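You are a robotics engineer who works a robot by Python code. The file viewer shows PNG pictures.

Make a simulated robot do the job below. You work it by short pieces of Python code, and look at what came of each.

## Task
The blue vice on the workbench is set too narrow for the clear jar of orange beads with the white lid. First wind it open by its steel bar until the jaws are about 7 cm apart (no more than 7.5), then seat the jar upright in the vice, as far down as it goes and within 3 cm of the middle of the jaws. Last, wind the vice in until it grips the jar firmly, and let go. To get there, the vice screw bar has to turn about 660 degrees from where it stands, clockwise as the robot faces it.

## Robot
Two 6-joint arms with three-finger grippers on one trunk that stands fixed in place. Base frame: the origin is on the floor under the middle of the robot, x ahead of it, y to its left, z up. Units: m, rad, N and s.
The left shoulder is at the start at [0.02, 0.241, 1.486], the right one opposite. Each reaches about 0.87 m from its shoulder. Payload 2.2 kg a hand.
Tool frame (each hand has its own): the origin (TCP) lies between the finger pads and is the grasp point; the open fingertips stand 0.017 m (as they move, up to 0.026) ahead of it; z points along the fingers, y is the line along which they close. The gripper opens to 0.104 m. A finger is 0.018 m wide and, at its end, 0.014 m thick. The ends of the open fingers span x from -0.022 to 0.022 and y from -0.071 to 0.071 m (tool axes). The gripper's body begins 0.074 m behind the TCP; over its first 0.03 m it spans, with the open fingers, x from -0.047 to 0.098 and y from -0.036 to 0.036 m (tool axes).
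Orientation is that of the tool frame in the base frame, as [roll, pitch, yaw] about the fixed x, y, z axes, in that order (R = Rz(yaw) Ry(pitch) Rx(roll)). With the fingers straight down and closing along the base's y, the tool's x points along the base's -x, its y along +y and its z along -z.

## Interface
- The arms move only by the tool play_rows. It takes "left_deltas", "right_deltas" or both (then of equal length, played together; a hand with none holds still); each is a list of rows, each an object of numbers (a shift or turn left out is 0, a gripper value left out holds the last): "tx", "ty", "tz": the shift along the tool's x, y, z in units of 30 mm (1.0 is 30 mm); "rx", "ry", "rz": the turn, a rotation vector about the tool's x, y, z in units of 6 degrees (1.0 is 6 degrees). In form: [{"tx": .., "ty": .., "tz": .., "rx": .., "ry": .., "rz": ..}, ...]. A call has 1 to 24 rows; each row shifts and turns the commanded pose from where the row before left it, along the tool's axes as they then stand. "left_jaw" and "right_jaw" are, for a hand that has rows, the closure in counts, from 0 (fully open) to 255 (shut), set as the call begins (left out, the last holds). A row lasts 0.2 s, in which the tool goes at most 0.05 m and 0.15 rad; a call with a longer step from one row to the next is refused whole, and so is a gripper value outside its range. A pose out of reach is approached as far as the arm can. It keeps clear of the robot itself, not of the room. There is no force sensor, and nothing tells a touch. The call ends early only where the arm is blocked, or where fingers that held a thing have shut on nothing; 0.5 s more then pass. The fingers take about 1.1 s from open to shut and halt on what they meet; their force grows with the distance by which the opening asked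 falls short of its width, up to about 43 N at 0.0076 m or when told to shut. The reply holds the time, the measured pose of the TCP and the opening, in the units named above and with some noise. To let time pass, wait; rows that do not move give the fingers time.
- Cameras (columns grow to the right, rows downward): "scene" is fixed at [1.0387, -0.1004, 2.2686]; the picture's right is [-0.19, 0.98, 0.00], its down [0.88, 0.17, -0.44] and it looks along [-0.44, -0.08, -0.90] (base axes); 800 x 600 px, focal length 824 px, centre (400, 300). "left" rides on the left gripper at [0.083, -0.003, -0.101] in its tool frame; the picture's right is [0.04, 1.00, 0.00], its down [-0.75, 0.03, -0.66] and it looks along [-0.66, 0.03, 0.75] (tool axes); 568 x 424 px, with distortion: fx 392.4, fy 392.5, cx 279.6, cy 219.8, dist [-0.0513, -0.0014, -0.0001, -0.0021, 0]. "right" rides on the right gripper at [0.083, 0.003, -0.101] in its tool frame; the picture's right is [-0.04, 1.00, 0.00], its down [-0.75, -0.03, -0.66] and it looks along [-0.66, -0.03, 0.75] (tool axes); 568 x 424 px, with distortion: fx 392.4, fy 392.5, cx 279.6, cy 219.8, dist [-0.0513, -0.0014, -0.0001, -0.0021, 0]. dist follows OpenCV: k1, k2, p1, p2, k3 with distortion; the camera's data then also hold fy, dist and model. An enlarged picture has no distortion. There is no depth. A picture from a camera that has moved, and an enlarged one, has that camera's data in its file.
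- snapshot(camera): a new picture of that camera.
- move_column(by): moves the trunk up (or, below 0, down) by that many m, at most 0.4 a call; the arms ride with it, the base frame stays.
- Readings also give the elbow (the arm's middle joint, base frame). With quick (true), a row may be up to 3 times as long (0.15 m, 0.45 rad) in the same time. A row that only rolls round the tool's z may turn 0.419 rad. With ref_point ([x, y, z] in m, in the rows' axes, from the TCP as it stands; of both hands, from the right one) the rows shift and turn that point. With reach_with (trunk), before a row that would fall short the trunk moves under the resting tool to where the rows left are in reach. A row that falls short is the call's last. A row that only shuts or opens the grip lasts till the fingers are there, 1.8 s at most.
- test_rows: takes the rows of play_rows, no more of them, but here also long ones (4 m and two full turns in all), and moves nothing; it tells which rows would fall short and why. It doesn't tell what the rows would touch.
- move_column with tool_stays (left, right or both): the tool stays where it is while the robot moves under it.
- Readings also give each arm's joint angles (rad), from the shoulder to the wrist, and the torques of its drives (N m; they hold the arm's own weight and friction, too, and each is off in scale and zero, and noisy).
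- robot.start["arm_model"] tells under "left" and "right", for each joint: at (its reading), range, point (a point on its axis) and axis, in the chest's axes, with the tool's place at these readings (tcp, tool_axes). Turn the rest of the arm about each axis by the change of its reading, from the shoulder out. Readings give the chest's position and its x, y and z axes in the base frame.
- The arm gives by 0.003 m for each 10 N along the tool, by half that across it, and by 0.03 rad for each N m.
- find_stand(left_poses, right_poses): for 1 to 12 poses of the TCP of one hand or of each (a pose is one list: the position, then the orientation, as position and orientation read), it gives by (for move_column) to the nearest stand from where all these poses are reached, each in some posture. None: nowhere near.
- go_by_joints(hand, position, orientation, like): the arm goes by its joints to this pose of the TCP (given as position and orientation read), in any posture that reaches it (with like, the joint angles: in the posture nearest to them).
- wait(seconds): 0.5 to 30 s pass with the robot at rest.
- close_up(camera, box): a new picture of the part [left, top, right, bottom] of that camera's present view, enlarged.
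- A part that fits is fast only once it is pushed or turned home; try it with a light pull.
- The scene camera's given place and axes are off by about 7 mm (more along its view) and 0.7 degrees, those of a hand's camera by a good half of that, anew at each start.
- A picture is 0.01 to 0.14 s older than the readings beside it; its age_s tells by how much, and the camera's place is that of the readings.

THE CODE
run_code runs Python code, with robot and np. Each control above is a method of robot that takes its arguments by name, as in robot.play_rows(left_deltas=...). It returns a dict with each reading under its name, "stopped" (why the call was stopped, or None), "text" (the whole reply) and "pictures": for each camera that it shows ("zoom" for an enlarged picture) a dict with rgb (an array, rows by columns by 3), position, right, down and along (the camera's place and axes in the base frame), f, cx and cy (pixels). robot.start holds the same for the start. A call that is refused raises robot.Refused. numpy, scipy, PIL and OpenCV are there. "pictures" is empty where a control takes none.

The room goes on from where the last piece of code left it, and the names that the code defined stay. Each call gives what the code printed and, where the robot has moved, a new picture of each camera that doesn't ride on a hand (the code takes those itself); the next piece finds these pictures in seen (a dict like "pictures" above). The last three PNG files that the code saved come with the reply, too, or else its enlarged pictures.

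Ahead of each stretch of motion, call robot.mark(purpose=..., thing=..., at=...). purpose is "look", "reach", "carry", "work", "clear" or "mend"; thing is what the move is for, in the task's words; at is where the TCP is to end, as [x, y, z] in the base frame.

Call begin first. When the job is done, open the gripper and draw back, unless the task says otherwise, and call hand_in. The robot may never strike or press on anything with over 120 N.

Request:
begin()

```text
The code runs in /workdir/runs/start0.
time_s: 0.0
left_position: [0.614, 0.2412, 1.1366]
left_orientation: [3.141, -0.001, 3.141]
left_width: 0.1042
left_joint angles: [0.867, 0.0, 0.0, 0.998, 0.0, -1.864, 0.0]
left_joint torques: [20.57, 0.62, -1.1, 6.73, -0.08, -0.05, 0.05]
left_elbow: [0.3009, 0.2412, 1.285]
right_position: [0.3387, -0.4645, 1.2044]
right_orientation: [-3.14, 0.001, 3.141]
right_width: 0.104
right_joint angles: [-0.202, 1.553, 0.0, 2.053, -1.681, 1.4, -2.653]
right_joint torques: [7.67, 14.42, -0.29, -0.01, 0.05, -0.09, -0.08]
right_elbow: [0.0486, -0.5842, 1.4756]
trunk travel left (down, up): [-0.678, 0.064]
chest position: [0.0003, -0.0009, 1.487]
chest axes: [[1.0, 0.0002, -0.0013], [-0.0002, 1.0, 0.0001], [0.0013, -0.0001, 1.0]]
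at 0 s; pictures: scene
```

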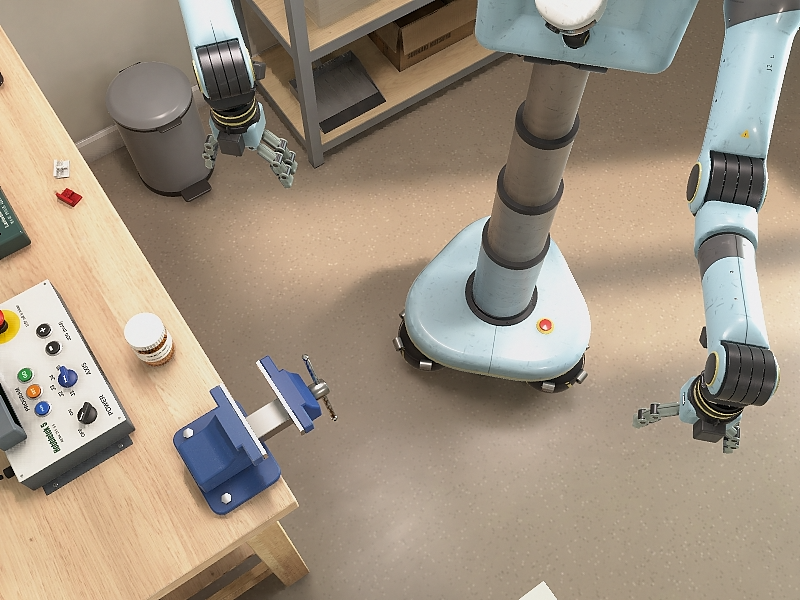

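```python
from PIL import Image
s=robot.start
for k,v in s.items():
    if k not in('pictures',): print(k,v)
for k,p in s['pictures'].items():
    print(k,{a:b for a,b in p.items() if a!='rgb'})
r=robot.close_up(camera='scene',box=[160,330,360,530])
print(r['text'])
z1=r['pictures']['zoom']; print({a:b for a,b in z1.items() if a!='rgb'}, z1['rgb'].shape)
Image.fromarray(z1['rgb']).save('z1.png')
r=robot.snapshot(camera='right'); pr=r['pictures']['right'];Image.fromarray(pr['rgb']).save('r0.png'); print({a:b for a,b in pr.items() if a!='rgb'})
r=robot.snapshot(camera='left'); pl=r['pictures']['left'];Image.fromarray(pl['rgb']).save('l0.png')
```

```text
stopped None
text time_s: 0.0
left_position: [0.614, 0.2412, 1.1366]
left_orientation: [3.141, -0.001, 3.141]
left_width: 0.1042
left_joint angles: [0.867, 0.0, 0.0, 0.998, 0.0, -1.864, 0.0]
left_joint torques: [20.57, 0.62, -1.1, 6.73, -0.08, -0.05, 0.05]
left_elbow: [0.3009, 0.2412, 1.285]
right_position: [0.3387, -0.4645, 1.2044]
right_orientation: [-3.14, 0.001, 3.141]
right_width: 0.104
right_joint angles: [-0.202, 1.553, 0.0, 2.053, -1.681, 1.4, -2.653]
right_joint torques: [7.67, 14.42, -0.29, -0.01, 0.05, -0.09, -0.08]
right_elbow: [0.0486, -0.5842, 1.4756]
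trunk travel left (down, up): [-0.678, 0.064]
chest position: [0.0003, -0.0009, 1.487]
chest axes: [[1.0, 0.0002, -0.0013], [-0.0002, 1.0, 0.0001], [0.0013, -0.0001, 1.0]]
time_s 0.0
left_position [0.614, 0.2412, 1.1366]
left_orientation [3.141, -0.001, 3.141]
left_width 0.1042
left_joint angles [0.867, 0.0, 0.0, 0.998, 0.0, -1.864, 0.0]
left_joint torques [20.57, 0.62, -1.1, 6.73, -0.08, -0.05, 0.05]
left_elbow [0.3009, 0.2412, 1.285]
right_position [0.3387, -0.4645, 1.2044]
right_orientation [-3.14, 0.001, 3.141]
right_width 0.104
right_joint angles [-0.202, 1.553, 0.0, 2.053, -1.681, 1.4, -2.653]
right_joint torques [7.67, 14.42, -0.29, -0.01, 0.05, -0.09, -0.08]
right_elbow [0.0486, -0.5842, 1.4756]
trunk travel left (down, up) [-0.678, 0.064]
chest position [0.0003, -0.0009, 1.487]
chest axes [[1.0, 0.0002, -0.0013], [-0.0002, 1.0, 0.0001], [0.0013, -0.0001, 1.0]]
arm_model {'left': {'at': [0.86673, -0.00035, 0.0, 0.9978, -0.00087, -1.86331, -0.0007], 'range': [[-1.15192, 2.96706], [-0.40143, 2.56563], [0.0, 0.0], [0.03491, 2.51327], [-2.86234, 2.86234], [-2.00713, 2.00713], [-3.00197, 3.00197]], 'point': [[0.0194, 0.1704, 0.0002], [0.0194, 0.2414, 0.0002], [0.0979, 0.2414, -0.0664], [0.3008, 0.2412, -0.1986], [0.4066, 0.2412, -0.1984], [0.6128, 0.2412, -0.1359], [0.6129, 0.2412, -0.1909]], 'axis': [[0.0, -1.0, 0.0001], [0.647, 0.0001, 0.7625], [0.0, 0.0, 0.0], [-0.0003, -1.0, 0.0004], [-0.9571, 0.0002, -0.2898], [-0.0001, -1.0, -0.0004], [-0.0015, -0.0004, 1.0]], 'slides': [False, False, False, False, False, False, False], 'tcp': [0.6131, 0.2412, -0.3481], 'tool_axes': [[-1.0, 0.0008, -0.0015], [0.0008, 1.0, 0.0004], [0.0015, 0.0004, -1.0]]}, 'right': {'at': [-0.20246, 1.55317, 0.0, 2.05286, -1.68162, 1.39906, -2.65203], 'range': [[-1.15192, 2.96706], [-0.40143, 2.56563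], [0.0, 0.0], [0.03491, 2.51327], [-2.86234, 2.86234], [-2.00713, 2.00713], [-3.00197, 3.00197]], 'point': [[0.0194, -0.17, 0.0003], [0.0194, -0.241, 0.0003], [0.0191, -0.3439, -0.0015], [0.048, -0.5841, -0.0117], [0.1499, -0.5641, -0.0322], [0.3372, -0.4642, -0.0688], [0.3373, -0.4642, -0.1238]], 'axis': [[0.0, -1.0, 0.0001], [-0.9796, 0.0, 0.2008], [0.0, 0.0, 0.0], [0.2007, -0.0175, 0.9795], [0.8696, 0.4636, -0.1699], [-0.4705, 0.8824, -0.0007], [0.0013, -0.0001, -1.0]], 'slides': [False, False, False, False, False, False, False], 'tcp': [0.3375, -0.4642, -0.281], 'tool_axes': [[-1.0, -0.0003, -0.0013], [-0.0003, 1.0, -0.0001], [0.0013, -0.0001, -1.0]]}}
scene {'position': array([ 1.0387, -0.1004,  2.2686]), 'right': array([-0.1866,  0.9824,  0.    ]), 'down': array([ 0.8802,  0.1672, -0.4441]), 'along': array([-0.4363, -0.0829, -0.896 ]), 'f': 824.2, 'cx': 400.0, 'cy': 300.0, 'age_s': 0.023}
right {'position': array([ 0.256 , -0.4612,  1.3057]), 'right': array([3.900e-02, 9.992e-01, 7.000e-04]), 'down': array([ 0.7554, -0.0299,  0.6547]), 'along': array([ 0.6542, -0.0251, -0.756 ]), 'f': 392.4, 'cx': 279.6, 'cy': 219.8, 'fy': 392.5, 'dist': array([-0.0513, -0.0014, -0.0001, -0.0021,  0.    ]), 'model': 'radial', 'age_s': 0.02}
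left {'position': array([0.5325, 0.237 , 1.238 ]), 'right': array([-0.0418,  0.9991,  0.001 ]), 'down': array([0.7528, 0.0308, 0.6575]), 'along': array([ 0.6569,  0.0282, -0.7534]), 'f': 392.4, 'cx': 279.6, 'cy': 219.8, 'fy': 392.5, 'dist': array([-0.0513, -0.0014, -0.0001, -0.0021,  0.    ]), 'model': 'radial', 'age_s': 0.033}
3.00 times; it has an f, cx and cy of its own
{'position': array([ 1.0387, -0.1004,  2.2686]), 'right': array([-0.1866,  0.9824,  0.    ]), 'down': array([ 0.8802,  0.1672, -0.4441]), 'along': array([-0.4363, -0.0829, -0.896 ]), 'f': 2472.7, 'cx': 820.0, 'cy': -90.0, 'age_s': 0.023} (600, 800, 3)
{'position': array([ 0.256 , -0.4612,  1.3057]), 'right': array([3.900e-02, 9.992e-01, 7.000e-04]), 'down': array([ 0.7554, -0.0299,  0.6547]), 'along': array([ 0.6542, -0.0251, -0.756 ]), 'f': 392.4, 'cx': 279.6, 'cy': 219.8, 'fy': 392.5, 'dist': array([-0.0513, -0.0014, -0.0001, -0.0021,  0.    ]), 'model': 'radial', 'age_s': 0.02}
at 0 s; pictures: z1.png, r0.png, l0.png
```

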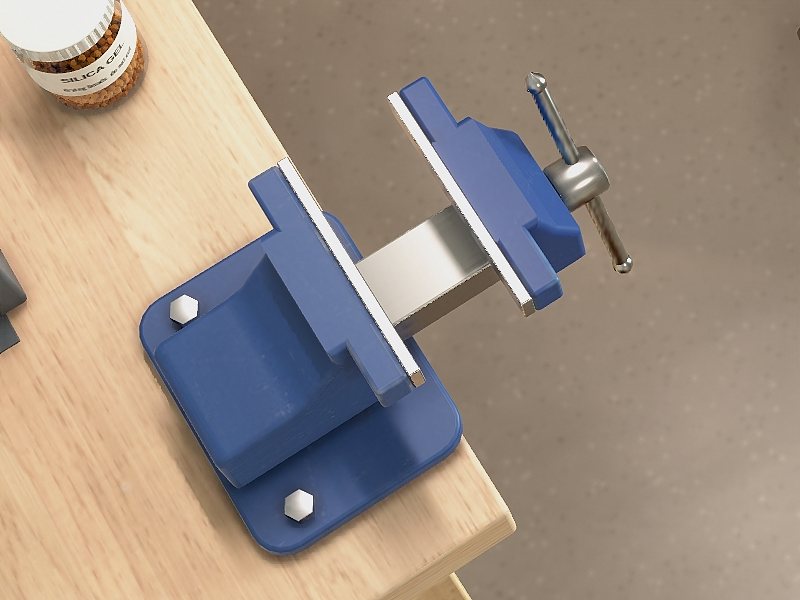

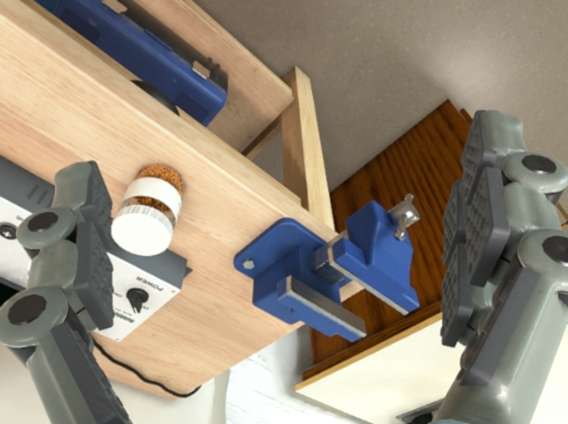

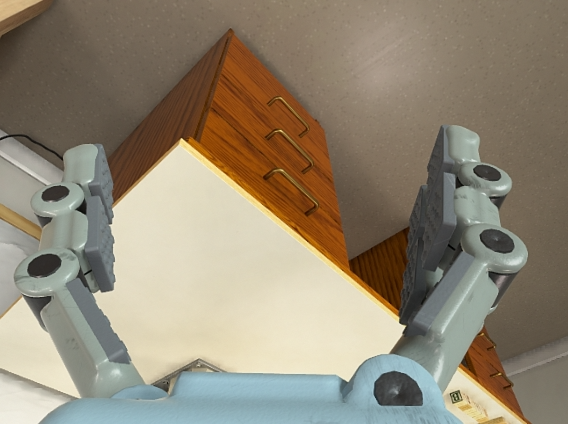

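```python
import cv2
def cu(cam,box,name):
    r=robot.close_up(camera=cam,box=box); z=r['pictures']['zoom']; Image.fromarray(z['rgb']).save(name); return z
zs=cu('scene',[230,340,363,440],'zs.png')
zr=cu('right',[300,180,442,286],'zr.png')
zr2=cu('right',[220,180,444,348],'zr2.png')
for z in (zs,zr,zr2): print({a:b for a,b in z.items() if a!='rgb'}, z['rgb'].shape)
```

```text
{'position': array([ 1.0387, -0.1004,  2.2686]), 'right': array([-0.1866,  0.9824,  0.    ]), 'down': array([ 0.8802,  0.1672, -0.4441]), 'along': array([-0.4363, -0.0829, -0.896 ]), 'f': 4945.5, 'cx': 1021.0, 'cy': -240.0, 'age_s': 0.023} (600, 800, 3)
{'position': array([ 0.256 , -0.4612,  1.3057]), 'right': array([3.900e-02, 9.992e-01, 7.000e-04]), 'down': array([ 0.7554, -0.0299,  0.6547]), 'along': array([ 0.6542, -0.0251, -0.756 ]), 'f': 1541.3, 'cx': -79.4, 'cy': 158.0, 'age_s': 0.02} (421, 568, 3)
{'position': array([ 0.256 , -0.4612,  1.3057]), 'right': array([3.900e-02, 9.992e-01, 7.000e-04]), 'down': array([ 0.7554, -0.0299,  0.6547]), 'along': array([ 0.6542, -0.0251, -0.756 ]), 'f': 968.9, 'cx': 151.0, 'cy': 99.3, 'age_s': 0.02} (421, 568, 3)
at 0 s; pictures: zs.png, zr.png, zr2.png
```

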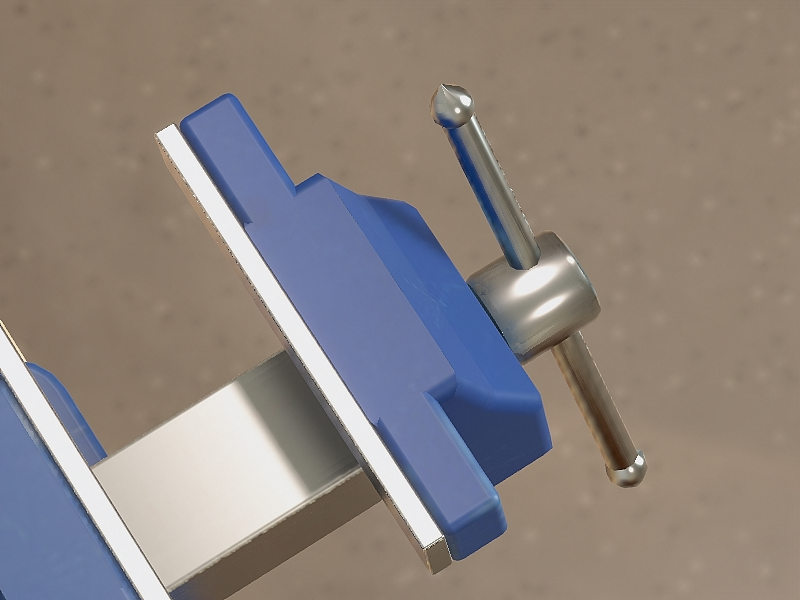

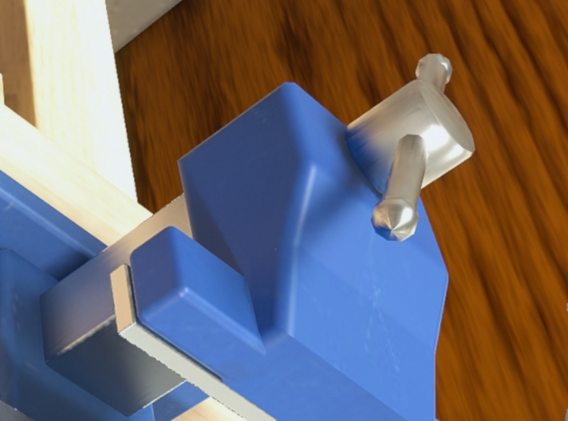

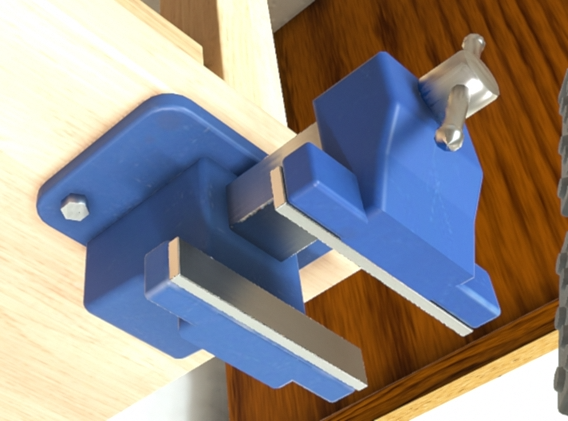

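```python
np.set_printoptions(precision=4,suppress=True)
def ray(p,uv):
    u,v=uv
    if 'dist' in p and p.get('dist') is not None:
        K=np.array([[p['f'],0,p['cx']],[0,p.get('fy',p['f']),p['cy']],[0,0,1]])
        x,y=cv2.undistortPoints(np.array([[[u,v]]],float),K,np.array(p['dist']))[0,0]
    else: x=(u-p['cx'])/p['f']; y=(v-p['cy'])/p['f']
    d=np.array(p['right'])*x+np.array(p['down'])*y+np.array(p['along'])
    return np.array(p['position']),d/np.linalg.norm(d)
def tri(*obs):
    A=np.zeros((3,3));b=np.zeros(3);rs=[ray(p,uv) for p,uv in obs]
    for o,d in rs:
        M=np.eye(3)-np.outer(d,d);A+=M;b+=M@o
    X=np.linalg.solve(A,b)
    return X,[round(float(np.linalg.norm(np.cross(X-o,d))),4) for o,d in rs]
def proj(p,X):
    d=np.array(X)-p['position'];x=d@p['right']/(d@p['along']);y=d@p['down']/(d@p['along'])
    if 'dist' in p and p.get('dist') is not None:
        k1,k2,p1,p2,k3=p['dist'];r2=x*x+y*y;f=1+k1*r2+k2*r2*r2
        x,y=x*f+2*p1*x*y+p2*(r2+2*x*x),y*f+p1*(r2+2*y*y)+2*p2*x*y
    return np.array([x*p['f']+p['cx'],y*p.get('fy',p['f'])+p['cy']])
def onz(p,uv,z):
    o,d=ray(p,uv);return o+d*(z-o[2])/d[2]
P={}
for n,a,b in [('ballA',(zs,(452,106)),(zr,(394,219))),('ballB',(zs,(626,469)),(zr,(434,69))),
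 ('m1',(z1,(388.5,97)),(zr2,(276,208))),('m2',(z1,(522.5,305)),(zr2,(463,336))),
 ('f1',(z1,(287,157)),(zr2,(181,274))),('f2',(z1,(419,370)),(zr2,(367,386))),
 ('bolt',(z1,(183,308)),(zr2,(73,210)))]:
    P[n],e=tri(a,b);print(n,P[n],e)
print('bar',P['ballA']-P['ballB'],np.linalg.norm(P['ballA']-P['ballB']),(P['ballA']+P['ballB'])/2)
print(P['m2']-P['m1'],P['f2']-P['f1'],P['m1']-P['f1'],P['m2']-P['f2'])
zj=cu('scene',[85,290,218,390],'zj.png')
zjr=cu('right',[70,150,230,270],'zjr.png')
```

```text
ballA [ 0.5522 -0.3478  0.9976] [0.0056, 0.0056]
ballB [ 0.6044 -0.2955  0.8659] [0.0064, 0.0064]
m1 [ 0.581  -0.4225  1.0097] [0.0053, 0.0053]
m2 [ 0.6812 -0.3224  1.0098] [0.0054, 0.0054]
f1 [ 0.6256 -0.4665  1.01  ] [0.0058, 0.0058]
f2 [ 0.7256 -0.3667  1.0096] [0.0054, 0.0054]
bolt [ 0.6911 -0.5304  0.9057] [0.0052, 0.0052]
bar [-0.0522 -0.0523  0.1317] 0.15103803910041444 [ 0.5783 -0.3216  0.9317]
[0.1002 0.1002 0.0002] [ 0.1     0.0999 -0.0003] [-0.0447  0.044  -0.0003] [-0.0445  0.0443  0.0002]
at 0 s; pictures: zj.png, zjr.png
```

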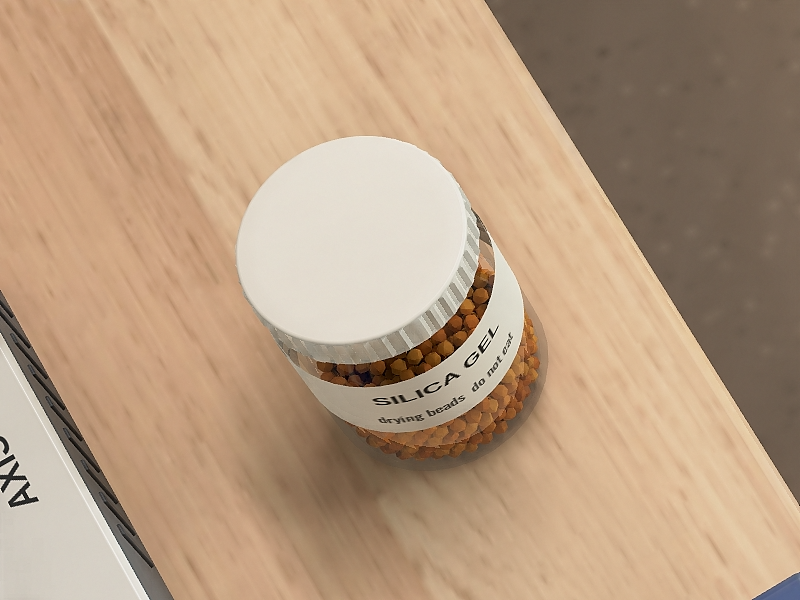

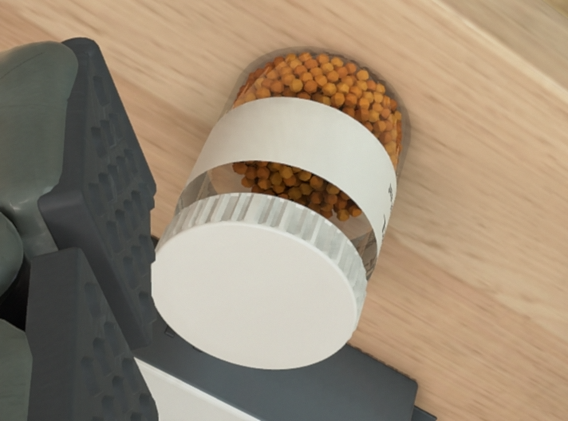

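```python
from scipy.spatial.transform import Rotation as Rot, Slerp
from scipy.optimize import least_squares
ps=s['pictures']['scene']
print('cab corner',tri((ps,(543,582)),(pl,(182,139))))
print('lid',tri((zj,(352,240)),(zjr,(254,295))))
L=tri((zj,(352,240)),(zjr,(254,295)))[0]
def circfit(pts):
    pts=np.array(pts)[:,:2];A=np.c_[2*pts,np.ones(len(pts))];b=(pts**2).sum(1);c=np.linalg.lstsq(A,b,rcond=None)[0];R=np.sqrt(c[2]+c[0]**2+c[1]**2);return c[:2],R,np.linalg.norm(pts-c[:2],axis=1)-R
print(circfit([onz(zj,uv,L[2]) for uv in [(237,255),(365,136),(467,220),(340,343),(280,168),(430,305)]]))
print(circfit([onz(zjr,uv,L[2]) for uv in [(275,369),(357,315),(230,221),(153,275),(190,342)]]))
print('bench corner',tri((z1,(515,521)),(zr2,(362,268))))
AM=s['arm_model']
def fk(q,side='right',chest=np.array([0,0,1.487])):
    m=AM[side];R=np.eye(3);t=np.zeros(3);pts=[]
    for i in range(7):
        a=np.array(m['axis'][i]);p=np.array(m['point'][i]);pts.append(R@p+t+chest)
        if np.linalg.norm(a)<.5: continue
        Ri=Rot.from_rotvec(a/np.linalg.norm(a)*(q[i]-m['at'][i])).as_matrix()
        t=t+R@(p-Ri@p);R=R@Ri
    return R@np.array(m['tcp'])+t+chest, R@np.array(m['tool_axes']).T, np.array(pts)
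idx=[0,1,3,4,5,6]
def ik(p,R,q0,cz,side='right'):
    rg=np.array(AM[side]['range'])[idx]
    def f(x):
        q=np.zeros(7);q[idx]=x;pp,RR,_=fk(q,side,np.array([0,0,cz]))
        return np.r_[pp-p,0.3*Rot.from_matrix(RR@R.T).as_rotvec()]
    r=least_squares(f,np.clip(np.array(q0)[idx],rg[:,0]+1e-4,rg[:,1]-1e-4),bounds=(rg[:,0],rg[:,1]))
    q=np.zeros(7);q[idx]=r.x;return q,np.linalg.norm(r.fun)
print(fk(s['right_joint angles'])[:2])
zg=cu('scene',[180,100,313,200],'zg.png')
zgl=cu('scene',[620,365,753,465],'zgl.png')
zv=cu('scene',[165,385,345,520],'zv.png')
```

```text
cab corner (array([0.8011, 0.1118, 0.7665]), [0.0053, 0.0053])
lid (array([ 0.5518, -0.6346,  0.9831]), [0.0046, 0.0046])
(array([ 0.5503, -0.6396]), np.float64(0.032423507792518805), array([ 0.    , -0.0001,  0.0001, -0.    ,  0.    , -0.    ]))
(array([ 0.5522, -0.6294]), np.float64(0.032702519360699005), array([ 0.    , -0.0002,  0.0004, -0.0005,  0.0003]))
bench corner (array([ 0.7718, -0.3316,  0.8862]), [0.0078, 0.0078])
(array([ 0.3374, -0.4641,  1.2061]), array([[-1.    , -0.0013,  0.0006],
       [-0.0013,  1.    ,  0.0002],
       [-0.0006,  0.0002, -1.    ]]))
at 0 s; pictures: zg.png, zgl.png, zv.png
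```

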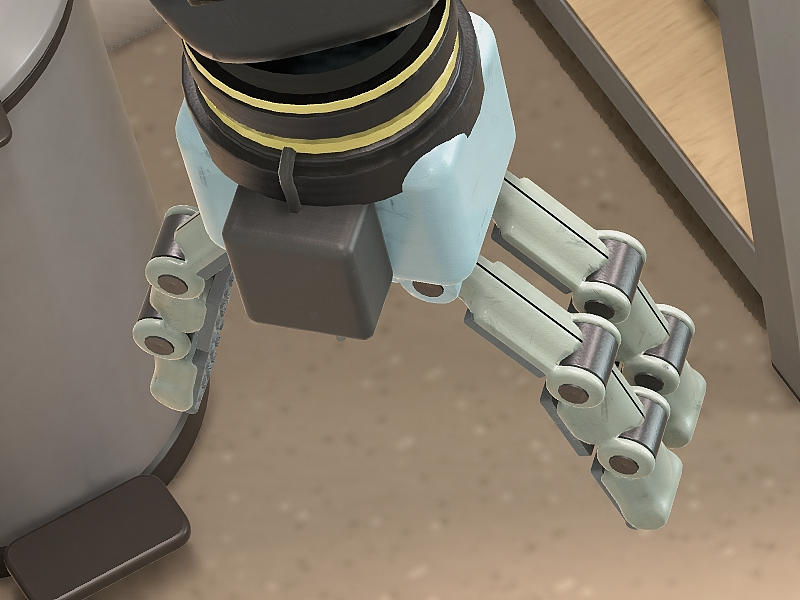

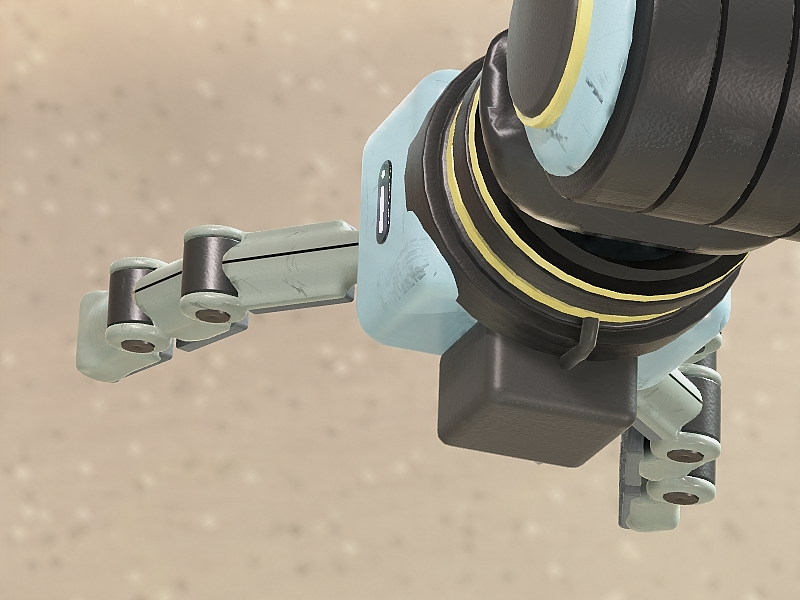

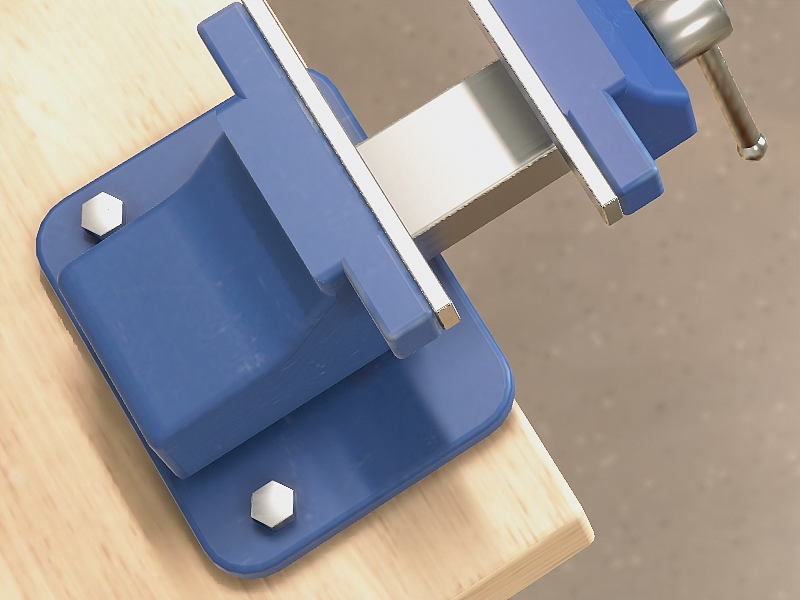

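```python
a=np.array([1,-1,0])/2**.5; up=np.array([0,0,1.]); rt=np.cross(a,up); jw=-rt
H=np.array([0.5785,-0.318,0.932])
def Rz_y(z,y):
    z=z/np.linalg.norm(z);y=y-z*(y@z);y/=np.linalg.norm(y);return np.c_[np.cross(y,z),y,z]
Rc=Rz_y(a,jw); Rd=Rz_y(-up,jw)
def circ(th,r=0.055,back=0.016): return H+r*(np.cos(th)*up+np.sin(th)*rt)-a*back
p0=np.array(s['right_position']);R0=Rot.from_euler('xyz',s['right_orientation']).as_matrix()
def interp(pa,Ra,pb,Rb,n):
    sl=Slerp([0,1],Rot.from_matrix([Ra,Rb]));return [(pa+(pb-pa)*t,sl(t).as_matrix()) for t in np.linspace(0,1,n+1)[1:]]
for dz in(-0.15,-0.22,-0.3):
    print('dz',dz);cz=1.487+dz;q=np.array(s['right_joint angles'])
    for p,R in interp(p0+[0,0,dz],R0,circ(-.2,back=.06),Rc,6):
        q,e=ik(p,R,q,cz);print('  in',q.round(2),round(e,4))
    for th in np.radians(np.arange(0,361,60)):
        q,e=ik(circ(th),Rc,q,cz);print('  c',q.round(2),round(e,4),fk(q,chest=np.array([0,0,cz]))[2][3].round(2))
    for p,R in interp(circ(0,back=.06),Rc,np.array([.552,-.63,1.06]),Rd,5):
        q,e=ik(p,R,q,cz)
    print('  j',q.round(2),round(e,4))
    for p in ([.552,-.63,.96],[.552,-.63,1.11],[.654,-.39,1.11],[.654,-.39,1.02]):
        q,e=ik(np.array(p),Rd,q,cz);print('  j',p,q.round(2),round(e,4))
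def pose6(p,R): return [float(x) for x in np.r_[p,Rot.from_matrix(R).as_euler('xyz')]]
poses=[pose6(circ(t),Rc) for t in np.radians([0,90,180,270])]+[pose6(p,Rd) for p in([.552,-.63,.96],[.552,-.63,1.11],[.654,-.39,1.11],[.654,-.39,1.02])]
print(robot.find_stand(right_poses=poses)['text'])
```

```text
dz -0.15
  in [-0.04  1.13  0.    2.19 -2.19  1.64 -2.5 ] 0.0
  in [ 0.    0.71  0.    2.27 -2.75  1.75 -2.59] 0.0
  in [-0.06  0.69  0.    2.28 -2.86  1.53 -2.5 ] 0.0566
  in [-0.06  0.71  0.    2.22 -2.86  1.34 -2.44] 0.1327
  in [-0.01  0.62  0.    2.09 -2.86  1.09 -2.53] 0.2104
  in [-0.    0.16  0.    1.39 -2.86 -0.29 -3.  ] 0.2479
  c [ 0.11  0.22  0.    1.26 -2.86 -0.28 -3.  ] 0.2366 [ 0.09 -0.32  1.01]
  c [ 0.11  0.23  0.    1.04 -2.77 -0.57 -3.  ] 0.2267 [ 0.08 -0.32  1.01]
  c [ 0.55  0.08  0.    0.03 -2.62 -1.22 -3.  ] 0.1823 [ 0.22 -0.27  1.06]
  c [ 0.57  0.04  0.    0.03 -2.65 -1.15 -3.  ] 0.1793 [ 0.23 -0.25  1.07]
  c [ 0.63  0.01  0.    0.03 -2.68 -1.1  -3.  ] 0.1972 [ 0.25 -0.24  1.08]
  c [ 0.68  0.02  0.    0.03 -2.69 -1.12 -3.  ] 0.2168 [ 0.26 -0.25  1.09]
  c [ 0.66  0.05  0.    0.03 -2.67 -1.2  -3.  ] 0.2251 [ 0.25 -0.26  1.09]
  j [ 1.13  0.66  0.    0.53 -2.86  1.72 -2.92] 0.0089
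  j [0.552, -0.63, 0.96] [ 1.09  0.62  0.    0.29 -2.86  1.44 -2.95] 0.0152
  j [0.552, -0.63, 1.11] [ 1.16  0.67  0.    0.62 -2.86  1.84 -2.91] 0.0121
  j [0.654, -0.39, 1.11] [ 1.11  0.31  0.    0.86 -2.86  1.94 -2.53] 0.0436
  j [0.654, -0.39, 1.02] [ 1.02  0.3   0.    0.76 -2.86  1.75 -2.55] 0.0421
dz -0.22
  in [-0.02  1.16  0.    2.2  -2.15  1.65 -2.48] 0.0
  in [ 0.05  0.75  0.    2.3  -2.69  1.81 -2.56] 0.0
  in [ 0.    0.7   0.    2.33 -2.86  1.64 -2.5 ] 0.0475
  in [-0.    0.75  0.    2.32 -2.86  1.47 -2.39] 0.1197
  in [ 0.04  0.74  0.    2.26 -2.86  1.33 -2.39] 0.1961
  in [ 0.    0.24  0.    1.65 -2.86  0.02 -3.  ] 0.2608
  c [ 0.11  0.32  0.    1.55 -2.86  0.07 -3.  ] 0.2489 [ 0.09 -0.35  0.95]
  c [ 0.05  0.33  0.    1.44 -2.86 -0.14 -3.  ] 0.2448 [ 0.07 -0.35  0.94]
  c [ 0.07  0.26  0.    1.16 -2.79 -0.47 -3.  ] 0.2311 [ 0.07 -0.33  0.94]
  c [ 0.63  0.05  0.    0.03 -2.66 -1.19 -3.  ] 0.2068 [ 0.24 -0.26  1.01]
  c [ 0.69  0.02  0.    0.03 -2.7  -1.13 -3.  ] 0.2228 [ 0.26 -0.25  1.02]
  c [ 0.75  0.03  0.    0.03 -2.72 -1.13 -3.  ] 0.246 [ 0.28 -0.25  1.04]
  c [ 0.73  0.07  0.    0.03 -2.7  -1.2  -3.  ] 0.259 [ 0.27 -0.27  1.03]
  j [ 1.18  0.68  0.    0.66 -2.86  1.88 -2.9 ] 0.0144
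  j [0.552, -0.63, 0.96] [ 1.11  0.65  0.    0.46 -2.86  1.64 -2.93] 0.0089
  j [0.552, -0.63, 1.11] [ 1.23  0.69  0.    0.73 -2.86  1.98 -2.9 ] 0.0225
  j [0.654, -0.39, 1.11] [ 1.23  0.31  0.    0.82 -2.86  2.01 -2.53] 0.0499
  j [0.654, -0.39, 1.02] [ 1.08  0.31  0.    0.84 -2.86  1.9  -2.53] 0.0428
dz -0.3
  in [-0.42  1.94  0.    2.21 -1.85  0.93 -2.15] 0.0
  in [-0.6   2.35  0.    2.32 -2.33  0.76 -1.31] 0.0
  in [-0.71  2.57  0.    2.38 -2.7   0.94 -0.71] 0.0259
  in [-0.75  2.57  0.    2.4  -2.86  1.17 -0.53] 0.0786
  in [-0.72  2.57  0.    2.4  -2.86  1.31 -0.46] 0.1421
  in [-0.7   2.57  0.    2.38 -2.86  1.45 -0.39] 0.2098
  c [-0.74  2.57  0.    2.28 -2.86  1.41 -0.4 ] 0.1888 [ 0.24 -0.43  1.38]
  c [-0.86  2.57  0.    2.27 -2.86  1.53 -0.32] 0.1589 [ 0.26 -0.43  1.35]
  c [-0.97  2.57  0.    2.22 -2.86  1.52 -0.27] 0.1782 [ 0.27 -0.43  1.33]
  c [-0.95  2.57  0.    2.18 -2.86  1.4  -0.29] 0.2255 [ 0.27 -0.43  1.33]
  c [-0.84  2.57  0.    2.2  -2.86  1.29 -0.36] 0.2529 [ 0.25 -0.43  1.36]
  c [-0.74  2.57  0.    2.24 -2.86  1.3  -0.41] 0.2353 [ 0.24 -0.43  1.38]
  c [-0.74  2.57  0.    2.28 -2.86  1.41 -0.4 ] 0.1888 [ 0.24 -0.43  1.38]
  j [-1.15  2.5   0.    0.44 -0.25  1.47 -2.93] 0.0061
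  j [0.552, -0.63, 0.96] [-1.15  2.46  0.    0.73 -0.28  1.15 -2.89] 0.0181
  j [0.552, -0.63, 1.11] [-1.15  2.52  0.    0.29 -0.24  1.61 -2.95] 0.0093
  j [0.654, -0.39, 1.11] [-0.66  2.57  0.    1.29 -0.25  0.97 -2.64] 0.1435
  j [0.654, -0.39, 1.02] [-0.79  2.57  0.    1.32 -0.23  0.83 -2.67] 0.1353
solution.py:74: UserWarning: Gimbal lock detected. Setting third angle to zero since it is not possible to uniquely determine all angles.
by: None
at 0 s; pictures: scene
```

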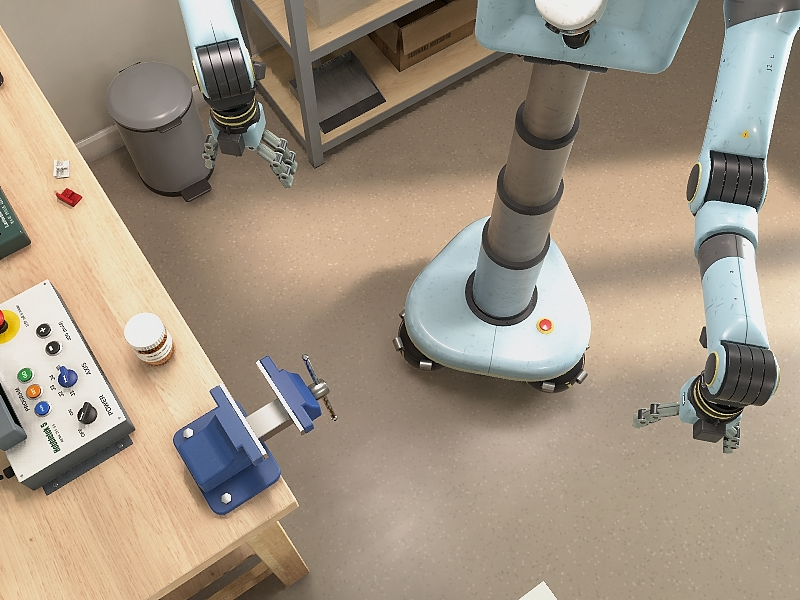

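```python
import warnings;warnings.filterwarnings('ignore')
rng=np.random.default_rng(0)
RG=np.array(AM['right']['range'])
def allik(p,R,cz,n=24):
    out=[]
    for i in range(n):
        q,e=ik(p,R,rng.uniform(RG[:,0],RG[:,1]),cz)
        if e<1e-4 and not any(np.abs(q-o).max()<.05 for o in out): out.append(q)
    return out
def tilt(deg): # tool z pitched down from a by deg
    t=np.radians(deg);return Rz_y(a*np.cos(t)-up*np.sin(t),jw)
for dz in(-0.1,-0.17,-0.25):
    cz=1.487+dz;print('dz',dz)
    for n,p,R in [('top',circ(0),Rc),('right',circ(np.pi/2),Rc),('bot',circ(np.pi),Rc),('left',circ(-np.pi/2),Rc),('jar',[.552,-.63,.96],Rd),('jarup',[.552,-.63,1.10],Rd),('vup',[.654,-.39,1.10],Rd),('v',[.654,-.39,1.02],Rd),
       ('jar60',[.552,-.63,.96],tilt(60)),('jarup60',[.552,-.63,1.10],tilt(60)),('vup60',[.654,-.39,1.10],tilt(60)),('v60',[.654,-.39,1.02],tilt(60))]:
        print('  ',n,[list(map(float,q[idx].round(2))) for q in allik(np.array(p),R,cz,14)])
```

```text
dz -0.1
   top [[0.18, -0.18, 1.25, -1.87, -0.85, 1.75], [0.18, -0.18, 1.25, 1.27, 0.85, -1.39]]
   right [[0.1, -0.09, 1.19, 1.22, 0.86, -1.19], [0.1, -0.09, 1.19, -1.92, -0.86, 1.95]]
   bot [[0.4, -0.13, 0.54, -2.14, -1.06, 2.3], [0.4, -0.13, 0.54, 1.01, 1.06, -0.84]]
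   left [[0.43, -0.2, 0.68, -2.07, -1.03, 2.1], [0.43, -0.2, 0.68, 1.07, 1.03, -1.05]]
   jar []
   jarup []
   vup [[1.22, 0.23, 0.47, 0.08, -1.7, 0.57]]
   v []
   jar60 [[0.5, 0.63, 1.02, 0.29, -1.14, 0.52]]
   jarup60 [[-1.02, 2.39, 1.29, -1.22, 0.39, -2.04], [0.58, 0.75, 1.29, 0.38, -1.49, 0.54], [0.58, 0.75, 1.29, -2.76, 1.49, -2.6]]
   vup60 [[0.79, 0.16, 1.23, -0.22, -1.62, 0.64]]
   v60 [[0.72, 0.14, 1.11, -0.23, -1.43, 0.7]]
dz -0.17
   top [[0.15, -0.22, 1.5, -1.7, -0.8, 1.45], [0.15, -0.22, 1.5, 1.44, 0.8, -1.69]]
   right [[0.04, -0.11, 1.48, -1.73, -0.8, 1.64], [0.04, -0.11, 1.48, 1.41, 0.8, -1.5]]
   bot [[0.22, -0.16, 1.07, 1.18, 0.9, -1.21], [0.22, -0.16, 1.07, -1.97, -0.9, 1.93]]
   left [[0.31, -0.24, 1.1, -1.92, -0.91, 1.76], [0.31, -0.24, 1.1, 1.22, 0.91, -1.38]]
   jar []
   jarup [[1.33, 0.64, 0.38, 0.14, -1.76, 0.18]]
   vup [[1.29, 0.24, 0.55, 0.07, -1.85, 0.57]]
   v [[1.22, 0.23, 0.44, 0.08, -1.67, 0.57]]
   jar60 [[0.51, 0.7, 1.19, -2.8, 1.33, -2.6], [0.52, 0.69, 1.19, 0.34, -1.33, 0.54]]
   jarup60 [[0.69, 0.78, 1.34, 0.39, -1.64, 0.51], [0.69, 0.78, 1.34, -2.75, 1.64, -2.63], [-0.84, 2.36, 1.34, -1.2, 0.53, -2.13]]
   vup60 [[0.89, 0.16, 1.28, -0.22, -1.76, 0.59]]
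   v60 [[0.78, 0.15, 1.22, -0.22, -1.6, 0.65]]
dz -0.25
   top [[0.17, -0.26, 1.72, 1.63, 0.8, -2.02], [0.17, -0.26, 1.72, -1.52, -0.8, 1.12]]
   right [[0.03, -0.14, 1.74, -1.51, -0.78, 1.29], [0.03, -0.14, 1.74, 1.63, 0.78, -1.86]]
   bot [[0.15, -0.2, 1.41, 1.37, 0.82, -1.56], [0.15, -0.2, 1.4, -1.78, -0.82, 1.58]]
   left [[0.28, -0.29, 1.39, -1.76, -0.84, 1.44]]
   jar [[1.34, 0.63, 0.18, 0.14, -1.57, 0.17]]
   jarup []
   vup [[1.46, 0.23, 0.47, 0.03, -1.93, 0.56]]
   v [[1.29, 0.24, 0.55, 0.07, -1.85, 0.57]]
   jar60 [[0.59, 0.76, 1.3, -2.76, 1.51, -2.6], [0.59, 0.76, 1.3, 0.38, -1.51, 0.54], [-1.0, 2.39, 1.3, 1.92, -0.41, 1.09], [-1.0, 2.39, 1.3, -1.22, 0.41, -2.05]]
   jarup60 [[0.87, 0.78, 1.33, -2.8, 1.79, -2.7], [0.87, 0.78, 1.33, 0.34, -1.79, 0.44], [-0.67, 2.36, 1.33, 2.01, -0.69, 0.89]]
   vup60 [[1.04, 0.16, 1.28, -0.24, -1.89, 0.54]]
   v60 [[0.89, 0.16, 1.28, -0.22, -1.76, 0.59]]
at 0 s; pictures: none, as the robot has not moved
```

```python
def tilt(deg): # camera on top
    t=np.radians(deg);return Rz_y(a*np.cos(t)-up*np.sin(t),rt)
Rc=tilt(0);print(Rc)
print(Rot.from_euler('xyz',pose6(H,Rc)[3:]).as_matrix())
poses=[pose6(circ(t),Rc) for t in np.radians([0,90,150,180,225,270,315])]+[pose6(circ(-.2,back=.08),Rc)]+[pose6(p,tilt(60)) for p in([.552,-.63,.96],[.552,-.63,1.11],[.654,-.39,1.11],[.654,-.39,1.015])]
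print(robot.find_stand(right_poses=poses)['text'])
for dz in (-.1,-.13,-.16,-.2,-.25):
    pp=[list(np.array(p)+[0,0,-dz,0,0,0]) for p in poses]
    print(dz,robot.find_stand(right_poses=pp)['text'])
pre=circ(-.2,back=.08)+[0,0,.14]
q1,e=ik(pre,Rc,[.15,-.22,0,1.5,-1.7,-.8,-1.69],1.487);print(q1,e)
q0=np.array(s['right_joint angles'])
for t in np.linspace(0,1,9):
    p,R,pts=fk(q0+(q1-q0)*t);print(p,R[:,2],pts[3])
```

```text
[[ 0.     -0.7071  0.7071]
 [ 0.     -0.7071 -0.7071]
 [ 1.      0.      0.    ]]
[[ 0.     -0.7071  0.7071]
 [ 0.     -0.7071 -0.7071]
 [ 1.      0.     -0.    ]]
by: None
-0.1 by: None
-0.13 by: None
-0.16 by: None
-0.2 by: None
-0.25 by: None
[ 0.0458 -0.3491  0.      1.4811 -1.9556 -0.8166 -1.5183] 4.039017625261347e-11
[ 0.3374 -0.4641  1.2061] [ 0.0006  0.0002 -1.    ] [ 0.048  -0.5841  1.4753]
[ 0.4004 -0.4187  1.1761] [ 0.2982  0.2776 -0.9133] [ 0.0347 -0.573   1.3967]
[ 0.4607 -0.3839  1.1685] [ 0.5791  0.4325 -0.6911] [ 0.0269 -0.5433  1.3222]
[ 0.5109 -0.3635  1.1723] [ 0.8034  0.4355 -0.406 ] [ 0.0248 -0.4965  1.2563]
[ 0.5461 -0.3544  1.1761] [ 0.9455  0.2963 -0.1347] [ 0.0278 -0.4353  1.203 ]
[ 0.5644 -0.3482  1.1723] [0.9966 0.0559 0.061 ] [ 0.0348 -0.3633  1.1656]
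[ 0.5664 -0.3345  1.1592] [ 0.9625 -0.2281  0.1469] [ 0.0444 -0.2843  1.1465]
[ 0.554  -0.3045  1.1409] [ 0.8592 -0.4975  0.1192] [ 0.055  -0.2029  1.1468]
[ 0.5297 -0.2537  1.1259] [ 0.7071 -0.7071  0.    ] [ 0.0647 -0.1237  1.1666]
at 0 s; pictures: scene
```

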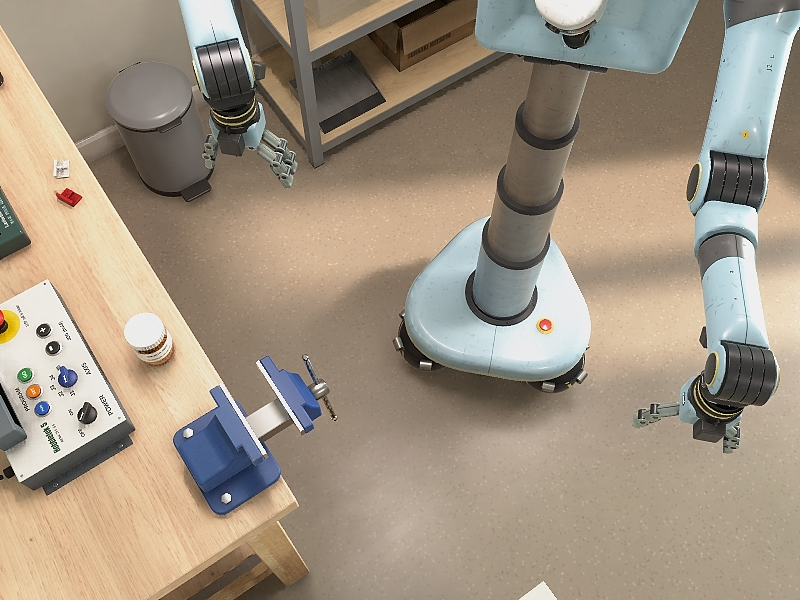

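```python
for i,p in enumerate(poses): print(i,np.round(p,3),robot.find_stand(right_poses=[p])['by'])
def Rcr(yaw,t=0): return Rot.from_euler('z',np.radians(yaw)).as_matrix()@tilt(t)
for yaw in (0,5,10,15,20,25,30):
  for t in (0,10):
    print(yaw,t,[robot.find_stand(right_poses=[pose6(circ(th),Rcr(yaw,t))])['by'] for th in np.radians([0,90,180,225,270,315])],robot.find_stand(right_poses=[pose6(circ(th),Rcr(yaw,t)) for th in np.radians(np.arange(0,360,30))])['by'])
```

```text
0 [ 0.567 -0.307  0.987  2.356 -1.571  0.   ] None
1 [ 0.528 -0.346  0.932  2.356 -1.571  0.   ] -0.2
2 [ 0.548 -0.326  0.884  2.356 -1.571  0.   ] -0.2
3 [ 0.567 -0.307  0.877  2.356 -1.571  0.   ] None
4 [ 0.595 -0.279  0.893  2.356 -1.571  0.   ] None
5 [ 0.606 -0.268  0.932  2.356 -1.571  0.   ] None
6 [ 0.595 -0.279  0.971  2.356 -1.571  0.   ] None
7 [ 0.53  -0.254  0.986  2.356 -1.571  0.   ] None
8 [ 0.552 -0.63   0.96   3.142 -0.524 -0.785] -0.4
9 [ 0.552 -0.63   1.11   3.142 -0.524 -0.785] -0.2
10 [ 0.654 -0.39   1.11   3.142 -0.524 -0.785] -0.2
11 [ 0.654 -0.39   1.015  3.142 -0.524 -0.785] -0.3
0 0 [None, -0.2, None, None, None, None] None
0 10 [0.0, -0.2, -0.1, None, None, None] None
5 0 [None, -0.2, None, None, None, None] None
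5 10 [0.0, -0.2, -0.1, None, None, None] None
10 0 [-0.1, -0.2, -0.2, None, None, None] None
10 10 [-0.1, -0.2, -0.2, -0.1, None, None] None
15 0 [-0.2, -0.2, -0.3, -0.2, -0.1, -0.1] None
15 10 [-0.1, -0.1, -0.2, -0.1, None, -0.1] None
20 0 [-0.1, -0.2, -0.3, -0.2, -0.1, -0.2] -0.1
20 10 [-0.1, -0.1, -0.2, -0.2, -0.1, -0.1] -0.1
25 0 [-0.1, -0.2, -0.2, -0.3, -0.2, -0.2] -0.2
25 10 [-0.1, -0.1, -0.2, -0.2, -0.2, -0.1] -0.2
30 0 [-0.1, -0.2, -0.2, -0.2, -0.2, -0.2] -0.2
30 10 [-0.1, -0.1, -0.2, -0.2, -0.2, -0.1] -0.2
at 0 s; pictures: scene
```

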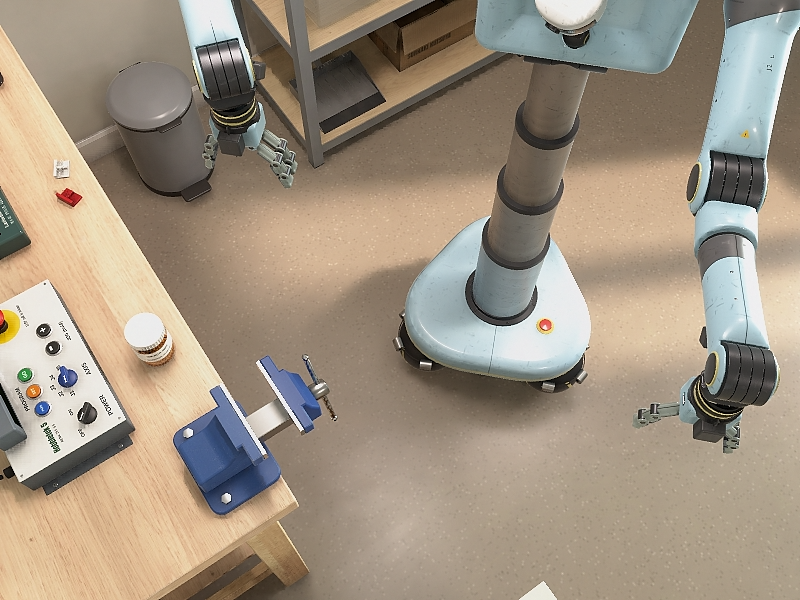

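```python
def yawf(th): return 14-9*np.sin(th)
for dz in(-.12,-.16,-.2):
    q=np.array([.15,-.22,0,1.5,-1.7,-.8,-1.69]);print(dz)
    for th in np.radians(np.arange(0,360,45)):
        R=Rcr(yawf(th));p=circ(th,r=.055,back=-.008)-R[:,2]*.025
        q,e=ik(p,R,q,1.487+dz);print('  ',round(np.degrees(th)),q[idx].round(2),round(e,4))
def vc(X): d=np.array(X)-(P['ballA']+P['ballB'])/2; return np.array([d@a,d@rt,d@up])
for n,A_,B_ in [('face top right',(zs,(414,205)),(zr,(313,168))),('face top left',(zs,(540,400)),(zr,(447,276))),('top front right',(zs,(320,175)),(zr,(278,338))),('hub end',(zs,(575,272)),(zr,(447,115)))]:
    X,e=tri(A_,B_);print(n,vc(X),e)
for k in P: print(k,vc(P[k]))
Rp=Rcr(18);pre=circ(-.17,back=-.008)-Rp[:,2]*(.025+.06)+[0,0,.15]
q1,e=ik(pre,Rp,[.15,-.22,0,1.5,-1.7,-.8,-1.69],1.487);print(pre,q1,e)
for t in np.linspace(0,1,9):
    p,R,pts=fk(q0+(q1-q0)*t);print(p,R[:,2],pts[3])
```

```text
-0.12
   0 [ 0.05 -0.1   1.49 -1.72 -0.55 -1.51] 0.0
   45 [ 0.01 -0.08  1.48 -1.76 -0.66 -1.44] 0.0
   90 [ 0.03 -0.07  1.34 -1.87 -0.74 -1.26] 0.0
   135 [ 0.09 -0.07  1.13 -2.04 -0.75 -1.05] 0.0
   180 [ 0.16 -0.07  0.98 -2.2  -0.71 -0.89] 0.0
   225 [ 0.19 -0.08  1.01 -2.27 -0.6  -0.86] 0.0
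   270 [ 0.15 -0.09  1.18 -2.14 -0.48 -1.04] 0.0
   315 [ 0.1  -0.1   1.38 -1.86 -0.46 -1.36] 0.0
-0.16
   0 [ 0.04 -0.11  1.63 -1.53 -0.54 -1.75] 0.0
   45 [ 0.   -0.09  1.62 -1.6  -0.65 -1.65] 0.0
   90 [-0.   -0.08  1.5  -1.73 -0.71 -1.46] 0.0
   135 [ 0.04 -0.08  1.33 -1.9  -0.7  -1.25] 0.0
   180 [ 0.1  -0.08  1.2  -2.05 -0.62 -1.1 ] 0.0
   225 [ 0.13 -0.09  1.22 -2.08 -0.51 -1.1 ] 0.0
   270 [ 0.12 -0.1   1.35 -1.89 -0.42 -1.33] 0.0
   315 [ 0.08 -0.11  1.52 -1.61 -0.44 -1.65] 0.0
-0.2
   0 [ 0.04 -0.12  1.74 -1.34 -0.56 -1.99] 0.0
   45 [ 0.   -0.11  1.74 -1.45 -0.65 -1.86] 0.0
   90 [-0.01 -0.09  1.64 -1.59 -0.69 -1.66] 0.0
   135 [ 0.01 -0.08  1.49 -1.75 -0.66 -1.46] 0.0
   180 [ 0.06 -0.09  1.38 -1.87 -0.57 -1.33] 0.0
   225 [ 0.1  -0.1   1.39 -1.85 -0.46 -1.37] 0.0
   270 [ 0.11 -0.11  1.5  -1.6  -0.39 -1.66] 0.0
   315 [ 0.08 -0.13  1.65 -1.36 -0.45 -1.94] 0.0
face top right [0.02   0.0338 0.0253] [0.0052, 0.0052]
face top left [ 0.0203 -0.0353  0.0246] [0.0057, 0.0057]
top front right [0.0434 0.0347 0.0787] [0.0043, 0.0043]
hub end [-0.0112  0.      0.0007] [0.006, 0.006]
ballA [0.0001 0.0369 0.0659]
ballB [-0.0001 -0.0369 -0.0659]
m1 [0.0732 0.0694 0.0779]
m2 [ 0.0732 -0.0722  0.0781]
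f1 [0.1359 0.069  0.0782]
f2 [ 0.136  -0.0723  0.0779]
bolt [ 0.2274  0.0678 -0.0261]
[ 0.515  -0.2785  1.1362] [-0.1239 -0.1876  0.      1.7515 -1.6424 -0.4406 -1.6975] 1.6085029422720263e-09
[ 0.3374 -0.4641  1.2061] [ 0.0006  0.0002 -1.    ] [ 0.048  -0.5841  1.4753]
[ 0.3793 -0.407   1.1733] [ 0.2206  0.2916 -0.9308] [ 0.034  -0.5747  1.403 ]
[ 0.4225 -0.357   1.1629] [ 0.4462  0.4945 -0.7459] [ 0.0221 -0.5496  1.3341]
[ 0.4628 -0.3212  1.1673] [ 0.6549  0.5719 -0.4939] [ 0.0128 -0.5099  1.272 ]
[ 0.4962 -0.3017  1.177 ] [ 0.8256  0.5136 -0.2334] [ 0.0063 -0.4575  1.2197]
[ 0.5194 -0.2955  1.1829] [ 0.9414  0.3366 -0.0214] [ 0.0028 -0.3949  1.1796]
[ 0.5305 -0.2957  1.1786] [0.9918 0.0804 0.0988] [ 0.002  -0.3251  1.1537]
[ 0.5288 -0.293   1.1622] [ 0.9738 -0.2016  0.1051] [ 0.0039 -0.2513  1.1433]
[ 0.515  -0.2785  1.1362] [ 0.891 -0.454  0.   ] [ 0.008 -0.177  1.149]
at 0 s; pictures: none, as the robot has not moved
```

```python
Rp=Rcr(24);pre=circ(-.17,back=-.008)-Rp[:,2]*(.025+.05)+[0,0,.14]
q1,e=ik(pre,Rp,[.15,-.22,0,1.5,-1.7,-.8,-1.69],1.487);print(pre,q1,e)
robot.mark(purpose='reach',thing='steel bar of the vice',at=[float(x) for x in circ(-.17)])
p6=pose6(pre,Rp)
st=robot.go_by_joints(hand='right',position=p6[:3],orientation=p6[3:],like=[float(x) for x in q1])
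print(st['text'])
def snap(cam,name):
    r=robot.snapshot(camera=cam);p=r['pictures'][cam];Image.fromarray(p['rgb']).save(name);return p
pr1=snap('right','r1.png')
```

```text
[ 0.5207 -0.2902  1.1262] [-0.1312 -0.0845  0.      1.7408 -1.5503 -0.3541 -1.6819] 5.508718566019017e-15
time_s: 3.5
left_position: [0.6139, 0.2411, 1.1366]
left_orientation: [3.141, -0.001, 3.141]
left_width: 0.1042
left_joint angles: [0.866, -0.002, 0.0, 0.998, -0.002, -1.864, 0.0]
left_joint torques: [20.42, 1.0, -1.03, 6.8, -0.01, -0.05, 0.07]
left_elbow: [0.3009, 0.2412, 1.285]
right_position: [0.5207, -0.2904, 1.1269]
right_orientation: [-1.4, -1.568, -2.11]
right_width: 0.104
right_joint angles: [-0.133, -0.086, 0.0, 1.745, -1.55, -0.356, -1.682]
right_joint torques: [7.99, 0.1, -0.75, 10.54, -0.42, 0.15, -0.19]
right_elbow: [0.0057, -0.2123, 1.145]
trunk travel left (down, up): [-0.678, 0.064]
chest position: [0.0004, -0.0007, 1.487]
chest axes: [[1.0, 0.0, -0.0014], [0.0, 1.0, 0.0], [0.0014, 0.0, 1.0]]
at 4 s; pictures: scene, r1.png
```

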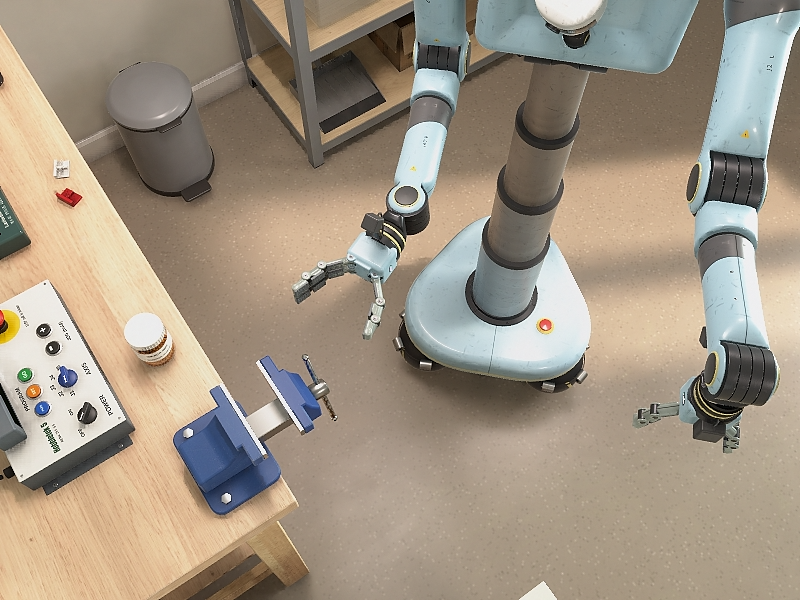

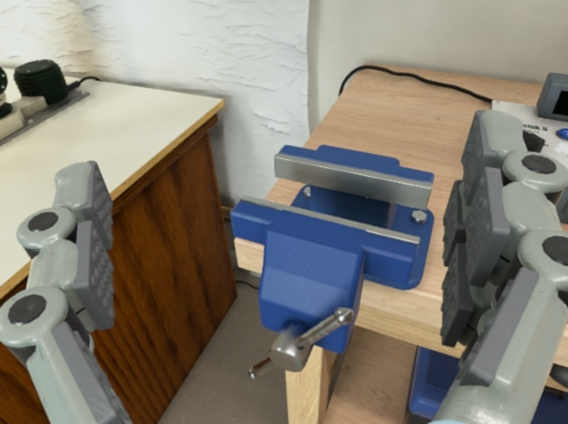

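```python
def big(z,name,k=2): Image.fromarray(z['rgb']).resize((z['rgb'].shape[1]*k,z['rgb'].shape[0]*k),Image.BICUBIC).save(name)
def cu2(cam,box,name,k=2):
    r=robot.close_up(camera=cam,box=box); z=dict(r['pictures']['zoom'])
    z['rgb']=np.array(Image.fromarray(z['rgb']).resize((z['rgb'].shape[1]*k,z['rgb'].shape[0]*k),Image.BICUBIC))
    z['f']*=k;z['cx']*=k;z['cy']*=k;Image.fromarray(z['rgb']).save(name);return z
b1=cu2('right',[220,115,444,283],'b1.png')
b2=cu2('right',[225,275,385,395],'b2.png')
```

```text
at 4 s; pictures: b1.png, b2.png
```

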